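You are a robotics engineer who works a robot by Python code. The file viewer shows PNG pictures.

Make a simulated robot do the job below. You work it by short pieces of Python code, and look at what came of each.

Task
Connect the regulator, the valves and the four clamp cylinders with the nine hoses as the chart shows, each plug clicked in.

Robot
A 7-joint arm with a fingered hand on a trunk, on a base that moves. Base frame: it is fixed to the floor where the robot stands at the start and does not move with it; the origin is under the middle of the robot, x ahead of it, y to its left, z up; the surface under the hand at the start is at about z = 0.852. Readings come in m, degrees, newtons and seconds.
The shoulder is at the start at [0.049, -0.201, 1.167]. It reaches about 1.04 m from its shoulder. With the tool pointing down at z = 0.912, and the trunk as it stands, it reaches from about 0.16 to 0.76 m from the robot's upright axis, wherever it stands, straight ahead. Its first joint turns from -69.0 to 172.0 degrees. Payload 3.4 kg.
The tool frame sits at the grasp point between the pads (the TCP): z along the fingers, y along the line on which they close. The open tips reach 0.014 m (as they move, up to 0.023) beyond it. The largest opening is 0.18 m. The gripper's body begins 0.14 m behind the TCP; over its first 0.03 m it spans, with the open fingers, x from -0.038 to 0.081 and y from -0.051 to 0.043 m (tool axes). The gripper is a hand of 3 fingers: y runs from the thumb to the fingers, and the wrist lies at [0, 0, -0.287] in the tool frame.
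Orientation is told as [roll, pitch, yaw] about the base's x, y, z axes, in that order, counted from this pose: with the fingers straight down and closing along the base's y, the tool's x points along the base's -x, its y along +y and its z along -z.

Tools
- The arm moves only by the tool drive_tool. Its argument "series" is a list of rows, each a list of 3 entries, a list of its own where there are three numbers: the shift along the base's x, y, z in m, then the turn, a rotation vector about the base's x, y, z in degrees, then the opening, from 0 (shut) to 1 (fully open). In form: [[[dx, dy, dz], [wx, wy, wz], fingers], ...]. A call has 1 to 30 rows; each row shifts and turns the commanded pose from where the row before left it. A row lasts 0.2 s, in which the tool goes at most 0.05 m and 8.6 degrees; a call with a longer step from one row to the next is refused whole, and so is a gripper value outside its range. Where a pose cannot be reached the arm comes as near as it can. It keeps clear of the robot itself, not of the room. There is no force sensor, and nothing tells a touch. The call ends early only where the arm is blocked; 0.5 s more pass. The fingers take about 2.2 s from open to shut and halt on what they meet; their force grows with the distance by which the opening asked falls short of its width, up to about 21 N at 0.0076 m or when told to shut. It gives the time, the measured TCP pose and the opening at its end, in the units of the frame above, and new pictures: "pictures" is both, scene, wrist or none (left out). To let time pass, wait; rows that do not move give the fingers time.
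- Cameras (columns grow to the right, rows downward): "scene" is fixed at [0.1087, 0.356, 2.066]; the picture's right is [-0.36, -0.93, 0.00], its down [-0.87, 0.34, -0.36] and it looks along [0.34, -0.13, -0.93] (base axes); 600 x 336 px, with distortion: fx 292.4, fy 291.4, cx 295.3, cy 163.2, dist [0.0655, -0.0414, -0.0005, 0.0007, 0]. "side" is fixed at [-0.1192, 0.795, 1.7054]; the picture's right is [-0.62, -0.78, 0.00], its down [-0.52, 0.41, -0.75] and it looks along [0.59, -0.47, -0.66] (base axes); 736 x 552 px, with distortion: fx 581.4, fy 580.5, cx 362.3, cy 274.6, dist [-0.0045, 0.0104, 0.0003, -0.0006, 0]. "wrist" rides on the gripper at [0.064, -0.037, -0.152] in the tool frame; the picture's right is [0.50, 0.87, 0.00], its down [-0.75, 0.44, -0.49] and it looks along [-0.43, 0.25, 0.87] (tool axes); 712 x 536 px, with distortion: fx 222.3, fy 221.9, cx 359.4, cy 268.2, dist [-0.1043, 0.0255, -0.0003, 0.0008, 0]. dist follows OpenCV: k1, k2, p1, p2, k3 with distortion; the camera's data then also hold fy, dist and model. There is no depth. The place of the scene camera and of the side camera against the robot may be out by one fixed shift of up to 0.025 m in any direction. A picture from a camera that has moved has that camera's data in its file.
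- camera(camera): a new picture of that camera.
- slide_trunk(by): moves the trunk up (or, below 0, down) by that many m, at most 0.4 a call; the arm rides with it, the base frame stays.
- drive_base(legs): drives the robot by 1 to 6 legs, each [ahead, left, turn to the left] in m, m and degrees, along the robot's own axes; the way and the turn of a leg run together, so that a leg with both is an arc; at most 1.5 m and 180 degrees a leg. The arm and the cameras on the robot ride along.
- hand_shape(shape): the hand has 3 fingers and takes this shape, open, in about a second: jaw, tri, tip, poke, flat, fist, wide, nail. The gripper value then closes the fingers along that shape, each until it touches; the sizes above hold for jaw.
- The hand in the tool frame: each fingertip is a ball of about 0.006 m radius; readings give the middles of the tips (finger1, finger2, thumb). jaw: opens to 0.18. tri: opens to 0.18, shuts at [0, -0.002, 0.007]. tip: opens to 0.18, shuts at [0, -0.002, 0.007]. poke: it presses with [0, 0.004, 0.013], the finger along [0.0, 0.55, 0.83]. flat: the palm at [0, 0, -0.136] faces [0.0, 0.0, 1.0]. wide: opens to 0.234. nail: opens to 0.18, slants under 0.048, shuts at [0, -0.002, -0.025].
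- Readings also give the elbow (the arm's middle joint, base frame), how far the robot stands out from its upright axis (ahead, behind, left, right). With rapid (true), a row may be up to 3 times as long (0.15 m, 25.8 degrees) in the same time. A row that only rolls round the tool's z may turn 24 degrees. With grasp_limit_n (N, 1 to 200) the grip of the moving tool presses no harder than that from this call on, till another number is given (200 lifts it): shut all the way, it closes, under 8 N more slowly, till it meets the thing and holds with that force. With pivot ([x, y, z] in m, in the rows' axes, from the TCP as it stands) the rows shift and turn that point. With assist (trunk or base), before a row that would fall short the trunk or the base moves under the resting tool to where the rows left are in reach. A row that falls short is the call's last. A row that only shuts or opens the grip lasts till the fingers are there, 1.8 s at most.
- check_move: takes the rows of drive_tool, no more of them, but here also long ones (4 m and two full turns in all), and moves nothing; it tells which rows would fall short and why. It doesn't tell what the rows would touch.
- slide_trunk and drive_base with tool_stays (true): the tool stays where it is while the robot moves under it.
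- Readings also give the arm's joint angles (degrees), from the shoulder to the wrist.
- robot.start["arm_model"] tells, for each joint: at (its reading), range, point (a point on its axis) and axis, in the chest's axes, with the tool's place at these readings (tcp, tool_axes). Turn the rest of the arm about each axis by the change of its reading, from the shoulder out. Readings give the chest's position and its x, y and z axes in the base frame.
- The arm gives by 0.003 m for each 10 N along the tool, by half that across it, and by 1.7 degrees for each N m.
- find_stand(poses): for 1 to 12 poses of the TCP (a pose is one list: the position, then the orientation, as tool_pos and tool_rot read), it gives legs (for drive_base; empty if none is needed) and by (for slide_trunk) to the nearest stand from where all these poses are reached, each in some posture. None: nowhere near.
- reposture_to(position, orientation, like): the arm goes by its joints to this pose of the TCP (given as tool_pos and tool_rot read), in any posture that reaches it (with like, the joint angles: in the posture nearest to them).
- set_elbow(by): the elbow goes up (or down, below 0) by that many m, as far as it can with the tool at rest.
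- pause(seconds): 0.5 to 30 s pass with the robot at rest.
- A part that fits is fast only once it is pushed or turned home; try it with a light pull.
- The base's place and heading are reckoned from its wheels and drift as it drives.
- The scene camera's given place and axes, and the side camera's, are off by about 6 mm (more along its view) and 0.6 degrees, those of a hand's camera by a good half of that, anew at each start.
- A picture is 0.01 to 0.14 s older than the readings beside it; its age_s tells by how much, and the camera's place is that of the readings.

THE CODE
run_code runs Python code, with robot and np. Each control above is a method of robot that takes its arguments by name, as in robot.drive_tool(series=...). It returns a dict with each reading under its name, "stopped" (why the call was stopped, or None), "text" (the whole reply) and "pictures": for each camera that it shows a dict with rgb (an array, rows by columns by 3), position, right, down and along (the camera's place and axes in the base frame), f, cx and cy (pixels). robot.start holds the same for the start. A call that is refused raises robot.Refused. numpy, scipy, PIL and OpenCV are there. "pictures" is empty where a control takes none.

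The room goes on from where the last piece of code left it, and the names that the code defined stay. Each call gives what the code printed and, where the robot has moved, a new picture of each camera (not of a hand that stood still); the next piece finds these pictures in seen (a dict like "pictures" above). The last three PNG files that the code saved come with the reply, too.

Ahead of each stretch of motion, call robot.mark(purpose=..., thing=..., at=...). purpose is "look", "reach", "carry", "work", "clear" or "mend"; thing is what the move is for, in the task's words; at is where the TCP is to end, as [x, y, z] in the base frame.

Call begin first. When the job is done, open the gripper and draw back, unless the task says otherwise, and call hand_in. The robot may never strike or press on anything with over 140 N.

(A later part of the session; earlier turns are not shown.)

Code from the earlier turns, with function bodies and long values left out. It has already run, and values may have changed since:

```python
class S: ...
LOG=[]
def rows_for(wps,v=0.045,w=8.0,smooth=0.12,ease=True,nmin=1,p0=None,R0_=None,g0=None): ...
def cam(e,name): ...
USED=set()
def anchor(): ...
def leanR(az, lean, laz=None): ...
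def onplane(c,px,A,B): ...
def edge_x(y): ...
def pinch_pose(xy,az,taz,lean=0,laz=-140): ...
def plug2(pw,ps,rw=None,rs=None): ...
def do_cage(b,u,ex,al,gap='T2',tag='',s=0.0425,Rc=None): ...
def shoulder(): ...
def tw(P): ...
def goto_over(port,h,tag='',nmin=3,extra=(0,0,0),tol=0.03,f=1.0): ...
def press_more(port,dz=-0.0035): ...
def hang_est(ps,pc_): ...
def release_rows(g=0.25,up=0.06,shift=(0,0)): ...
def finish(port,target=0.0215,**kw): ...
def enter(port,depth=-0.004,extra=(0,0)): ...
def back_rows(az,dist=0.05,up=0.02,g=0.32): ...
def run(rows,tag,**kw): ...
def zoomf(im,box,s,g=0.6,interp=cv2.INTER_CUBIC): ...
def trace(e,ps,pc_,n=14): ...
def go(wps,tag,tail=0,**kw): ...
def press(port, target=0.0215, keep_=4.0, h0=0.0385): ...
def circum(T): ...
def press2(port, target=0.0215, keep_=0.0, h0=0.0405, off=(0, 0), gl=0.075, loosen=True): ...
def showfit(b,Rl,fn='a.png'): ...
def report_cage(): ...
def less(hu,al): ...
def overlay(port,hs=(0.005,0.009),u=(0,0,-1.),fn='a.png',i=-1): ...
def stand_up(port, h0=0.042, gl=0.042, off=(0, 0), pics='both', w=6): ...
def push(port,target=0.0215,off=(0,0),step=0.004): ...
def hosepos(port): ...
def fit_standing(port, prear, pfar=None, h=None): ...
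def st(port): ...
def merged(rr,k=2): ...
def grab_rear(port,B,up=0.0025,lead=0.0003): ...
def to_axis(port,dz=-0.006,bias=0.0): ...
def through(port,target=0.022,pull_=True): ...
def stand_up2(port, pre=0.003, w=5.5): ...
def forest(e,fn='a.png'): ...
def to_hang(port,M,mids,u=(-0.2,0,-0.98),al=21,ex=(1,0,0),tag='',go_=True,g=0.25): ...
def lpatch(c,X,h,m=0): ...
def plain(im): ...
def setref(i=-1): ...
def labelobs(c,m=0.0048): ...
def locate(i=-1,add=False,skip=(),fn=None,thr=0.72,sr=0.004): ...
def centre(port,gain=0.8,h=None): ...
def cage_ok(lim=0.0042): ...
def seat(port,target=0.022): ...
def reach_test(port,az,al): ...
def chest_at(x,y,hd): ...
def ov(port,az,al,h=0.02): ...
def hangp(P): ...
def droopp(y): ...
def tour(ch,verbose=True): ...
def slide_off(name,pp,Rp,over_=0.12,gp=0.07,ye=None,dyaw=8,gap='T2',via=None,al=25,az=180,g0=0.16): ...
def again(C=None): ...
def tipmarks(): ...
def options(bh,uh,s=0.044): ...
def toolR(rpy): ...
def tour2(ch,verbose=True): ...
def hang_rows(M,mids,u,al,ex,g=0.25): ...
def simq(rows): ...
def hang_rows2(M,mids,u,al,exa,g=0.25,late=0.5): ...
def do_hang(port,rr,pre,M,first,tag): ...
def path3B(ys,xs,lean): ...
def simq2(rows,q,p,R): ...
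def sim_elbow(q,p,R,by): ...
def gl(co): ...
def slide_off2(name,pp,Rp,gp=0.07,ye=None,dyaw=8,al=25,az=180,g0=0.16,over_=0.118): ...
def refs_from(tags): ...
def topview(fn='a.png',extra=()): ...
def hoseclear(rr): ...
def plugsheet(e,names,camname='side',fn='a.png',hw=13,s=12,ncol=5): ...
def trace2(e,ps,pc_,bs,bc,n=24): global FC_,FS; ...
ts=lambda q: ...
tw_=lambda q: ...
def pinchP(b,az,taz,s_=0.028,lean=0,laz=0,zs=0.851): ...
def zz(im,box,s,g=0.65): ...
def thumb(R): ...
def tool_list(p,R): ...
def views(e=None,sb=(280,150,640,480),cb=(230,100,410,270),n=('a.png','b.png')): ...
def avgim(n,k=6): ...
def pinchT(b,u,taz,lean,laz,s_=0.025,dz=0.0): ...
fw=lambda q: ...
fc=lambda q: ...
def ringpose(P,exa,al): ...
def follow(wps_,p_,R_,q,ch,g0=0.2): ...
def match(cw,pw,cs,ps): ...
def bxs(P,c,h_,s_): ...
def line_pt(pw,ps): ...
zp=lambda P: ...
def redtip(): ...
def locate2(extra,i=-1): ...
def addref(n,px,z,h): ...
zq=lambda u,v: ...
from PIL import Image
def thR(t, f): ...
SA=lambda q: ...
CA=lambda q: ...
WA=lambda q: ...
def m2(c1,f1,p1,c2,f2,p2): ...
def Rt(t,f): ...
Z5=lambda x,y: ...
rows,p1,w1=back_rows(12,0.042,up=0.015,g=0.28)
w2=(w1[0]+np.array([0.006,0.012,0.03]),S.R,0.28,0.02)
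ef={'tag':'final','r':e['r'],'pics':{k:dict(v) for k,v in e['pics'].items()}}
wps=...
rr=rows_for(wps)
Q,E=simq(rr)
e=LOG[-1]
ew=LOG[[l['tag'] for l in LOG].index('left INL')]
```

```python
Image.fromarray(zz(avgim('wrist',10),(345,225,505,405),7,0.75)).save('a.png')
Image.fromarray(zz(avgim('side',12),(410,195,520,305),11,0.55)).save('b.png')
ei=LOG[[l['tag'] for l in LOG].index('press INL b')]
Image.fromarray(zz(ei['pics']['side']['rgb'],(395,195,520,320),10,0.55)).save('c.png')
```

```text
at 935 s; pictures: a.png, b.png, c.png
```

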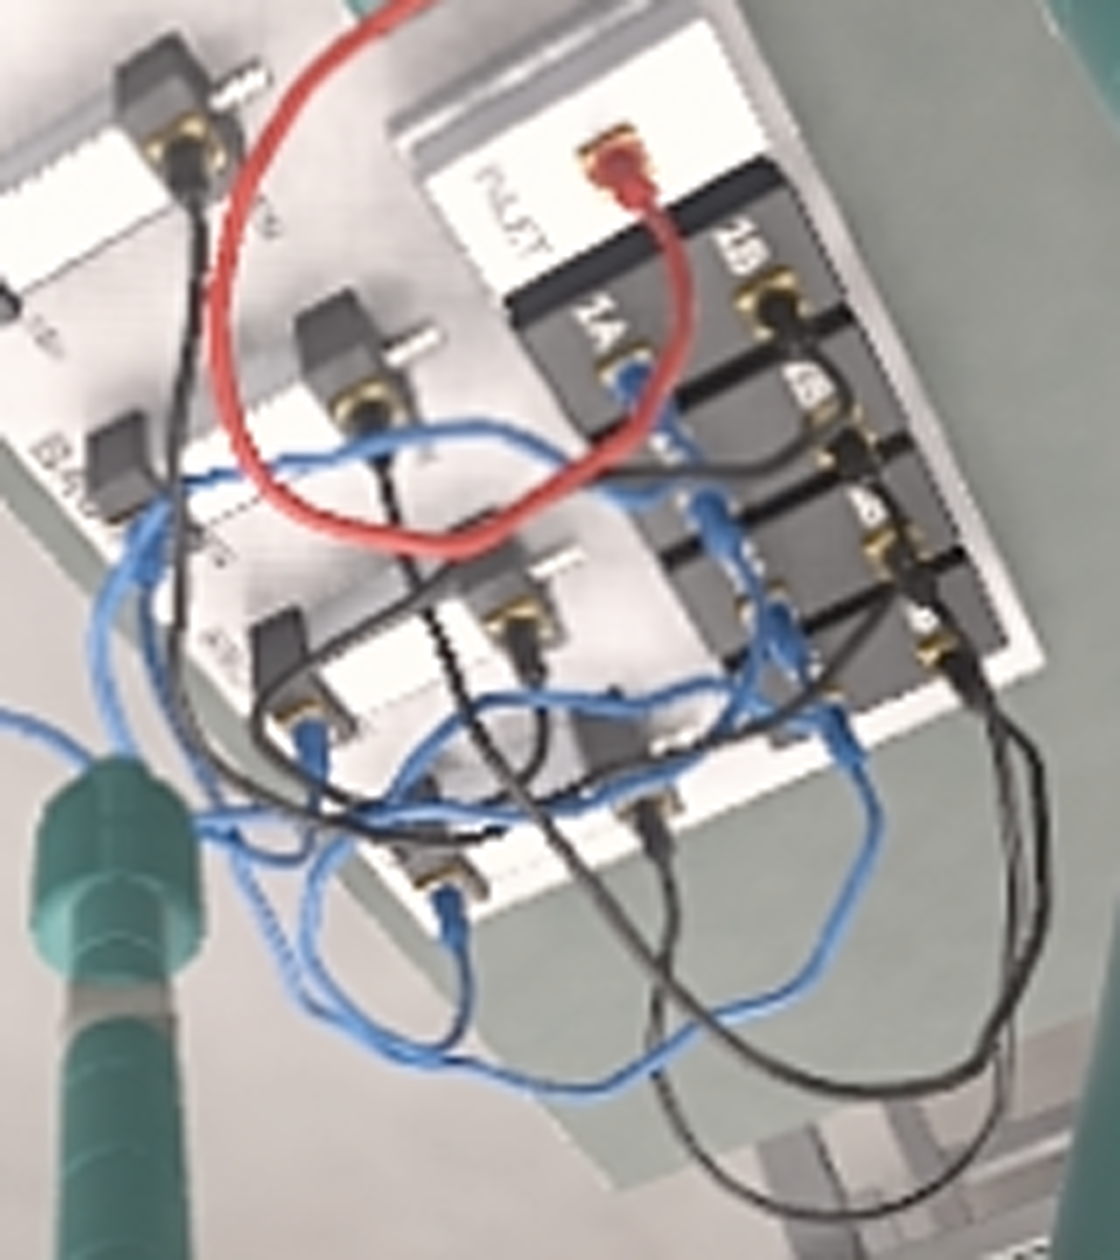

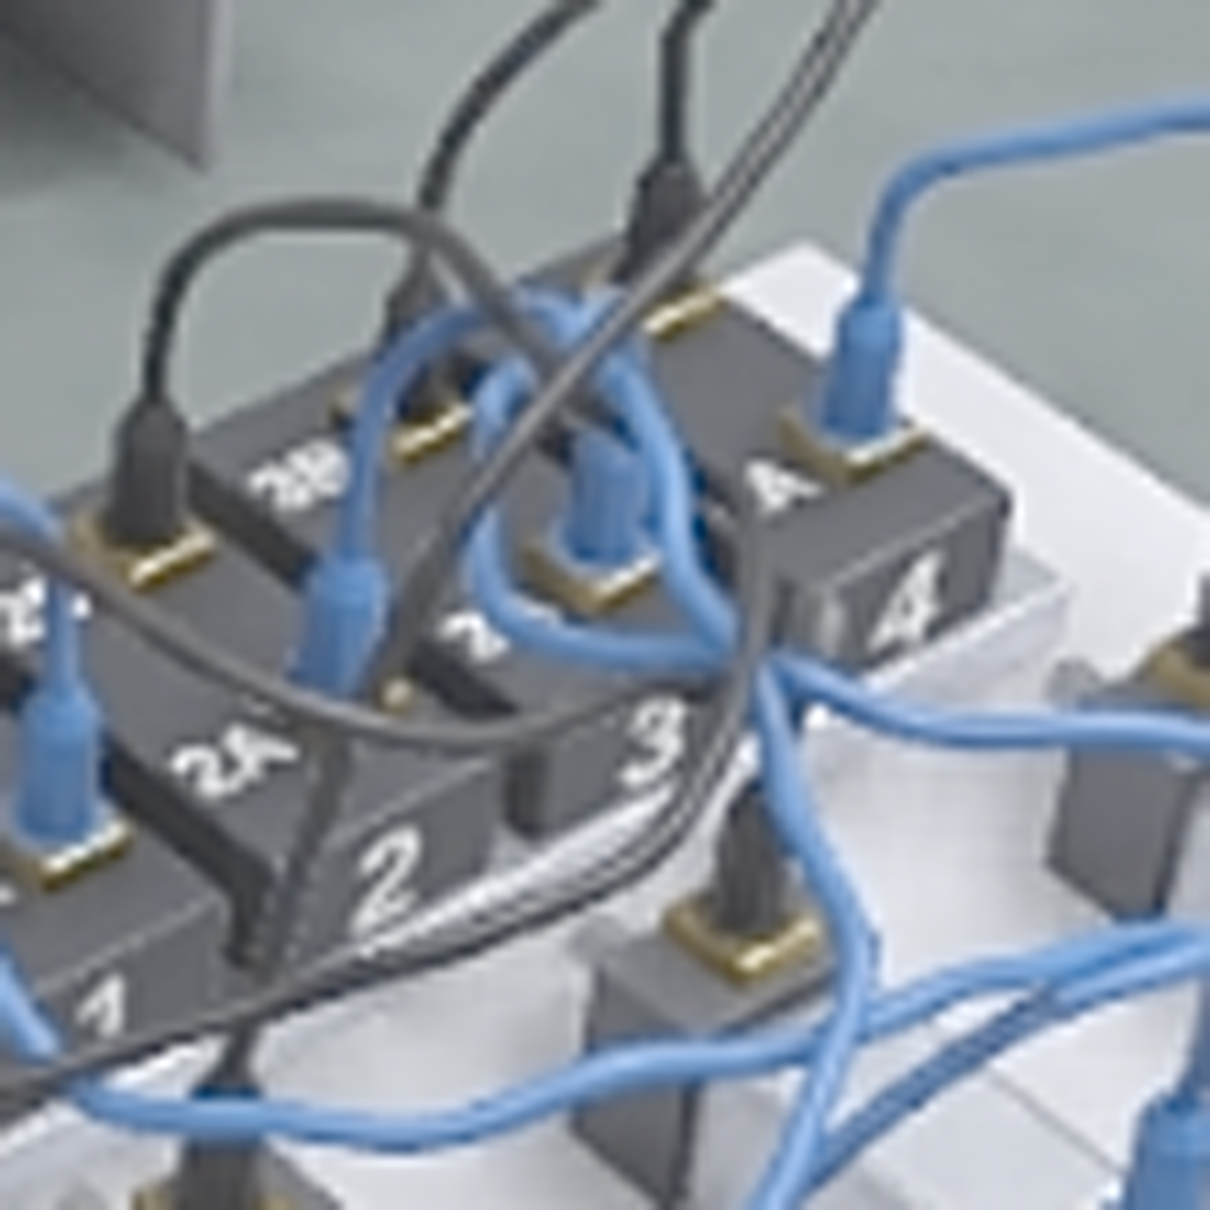

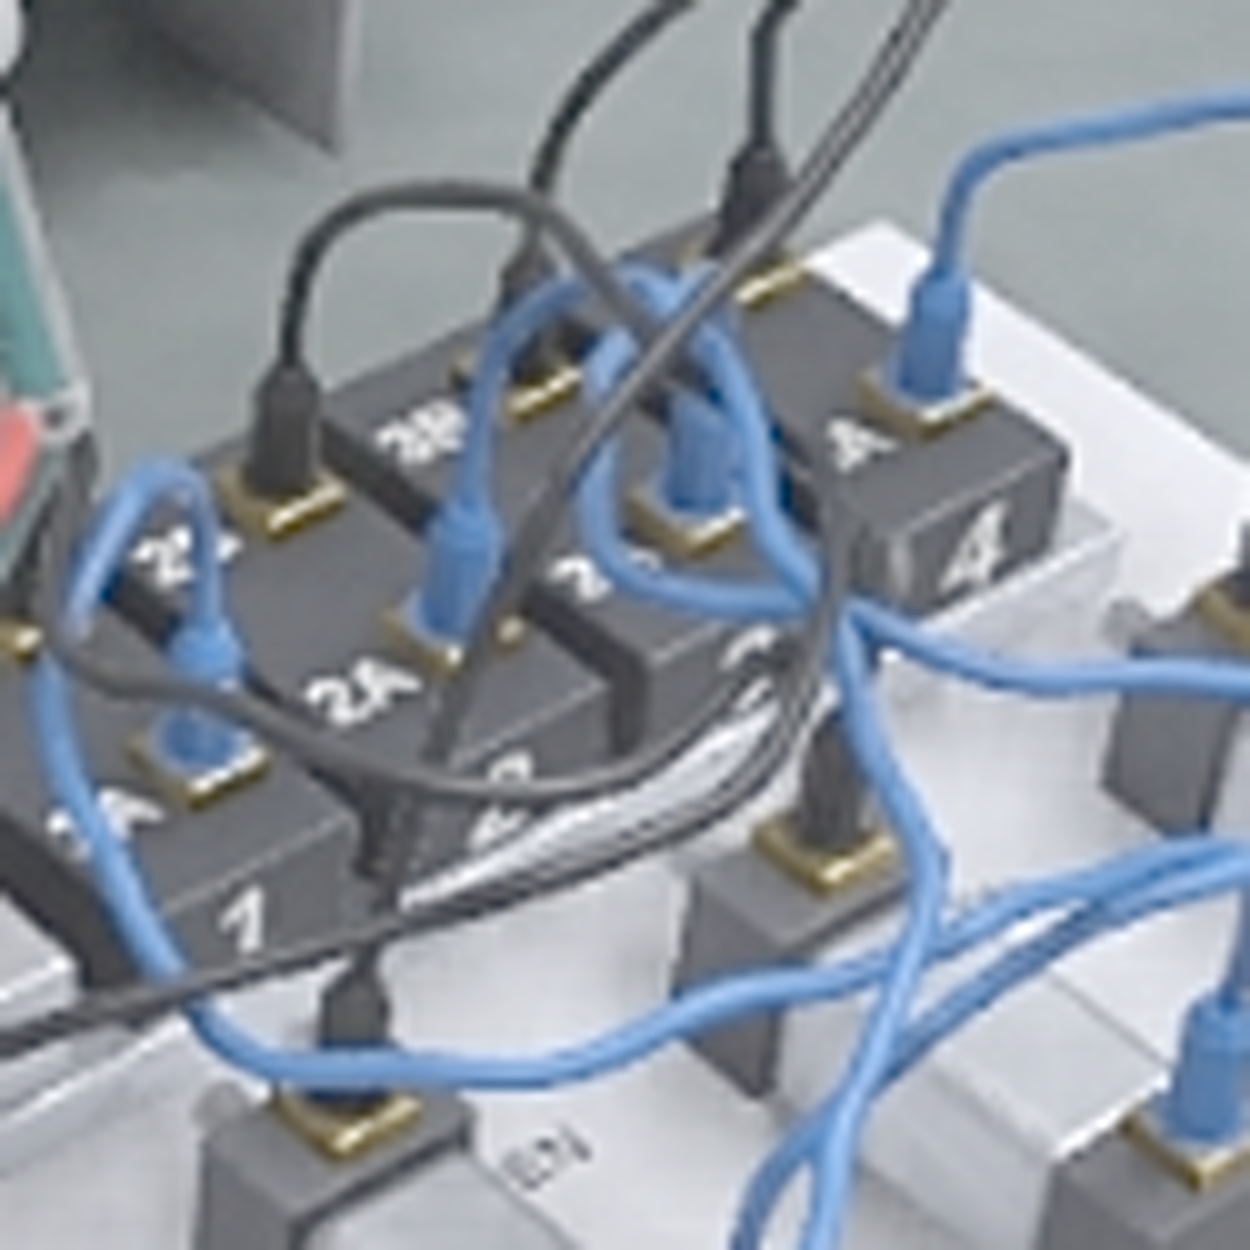

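Request:
hand_in()

```text
Handed in.
```

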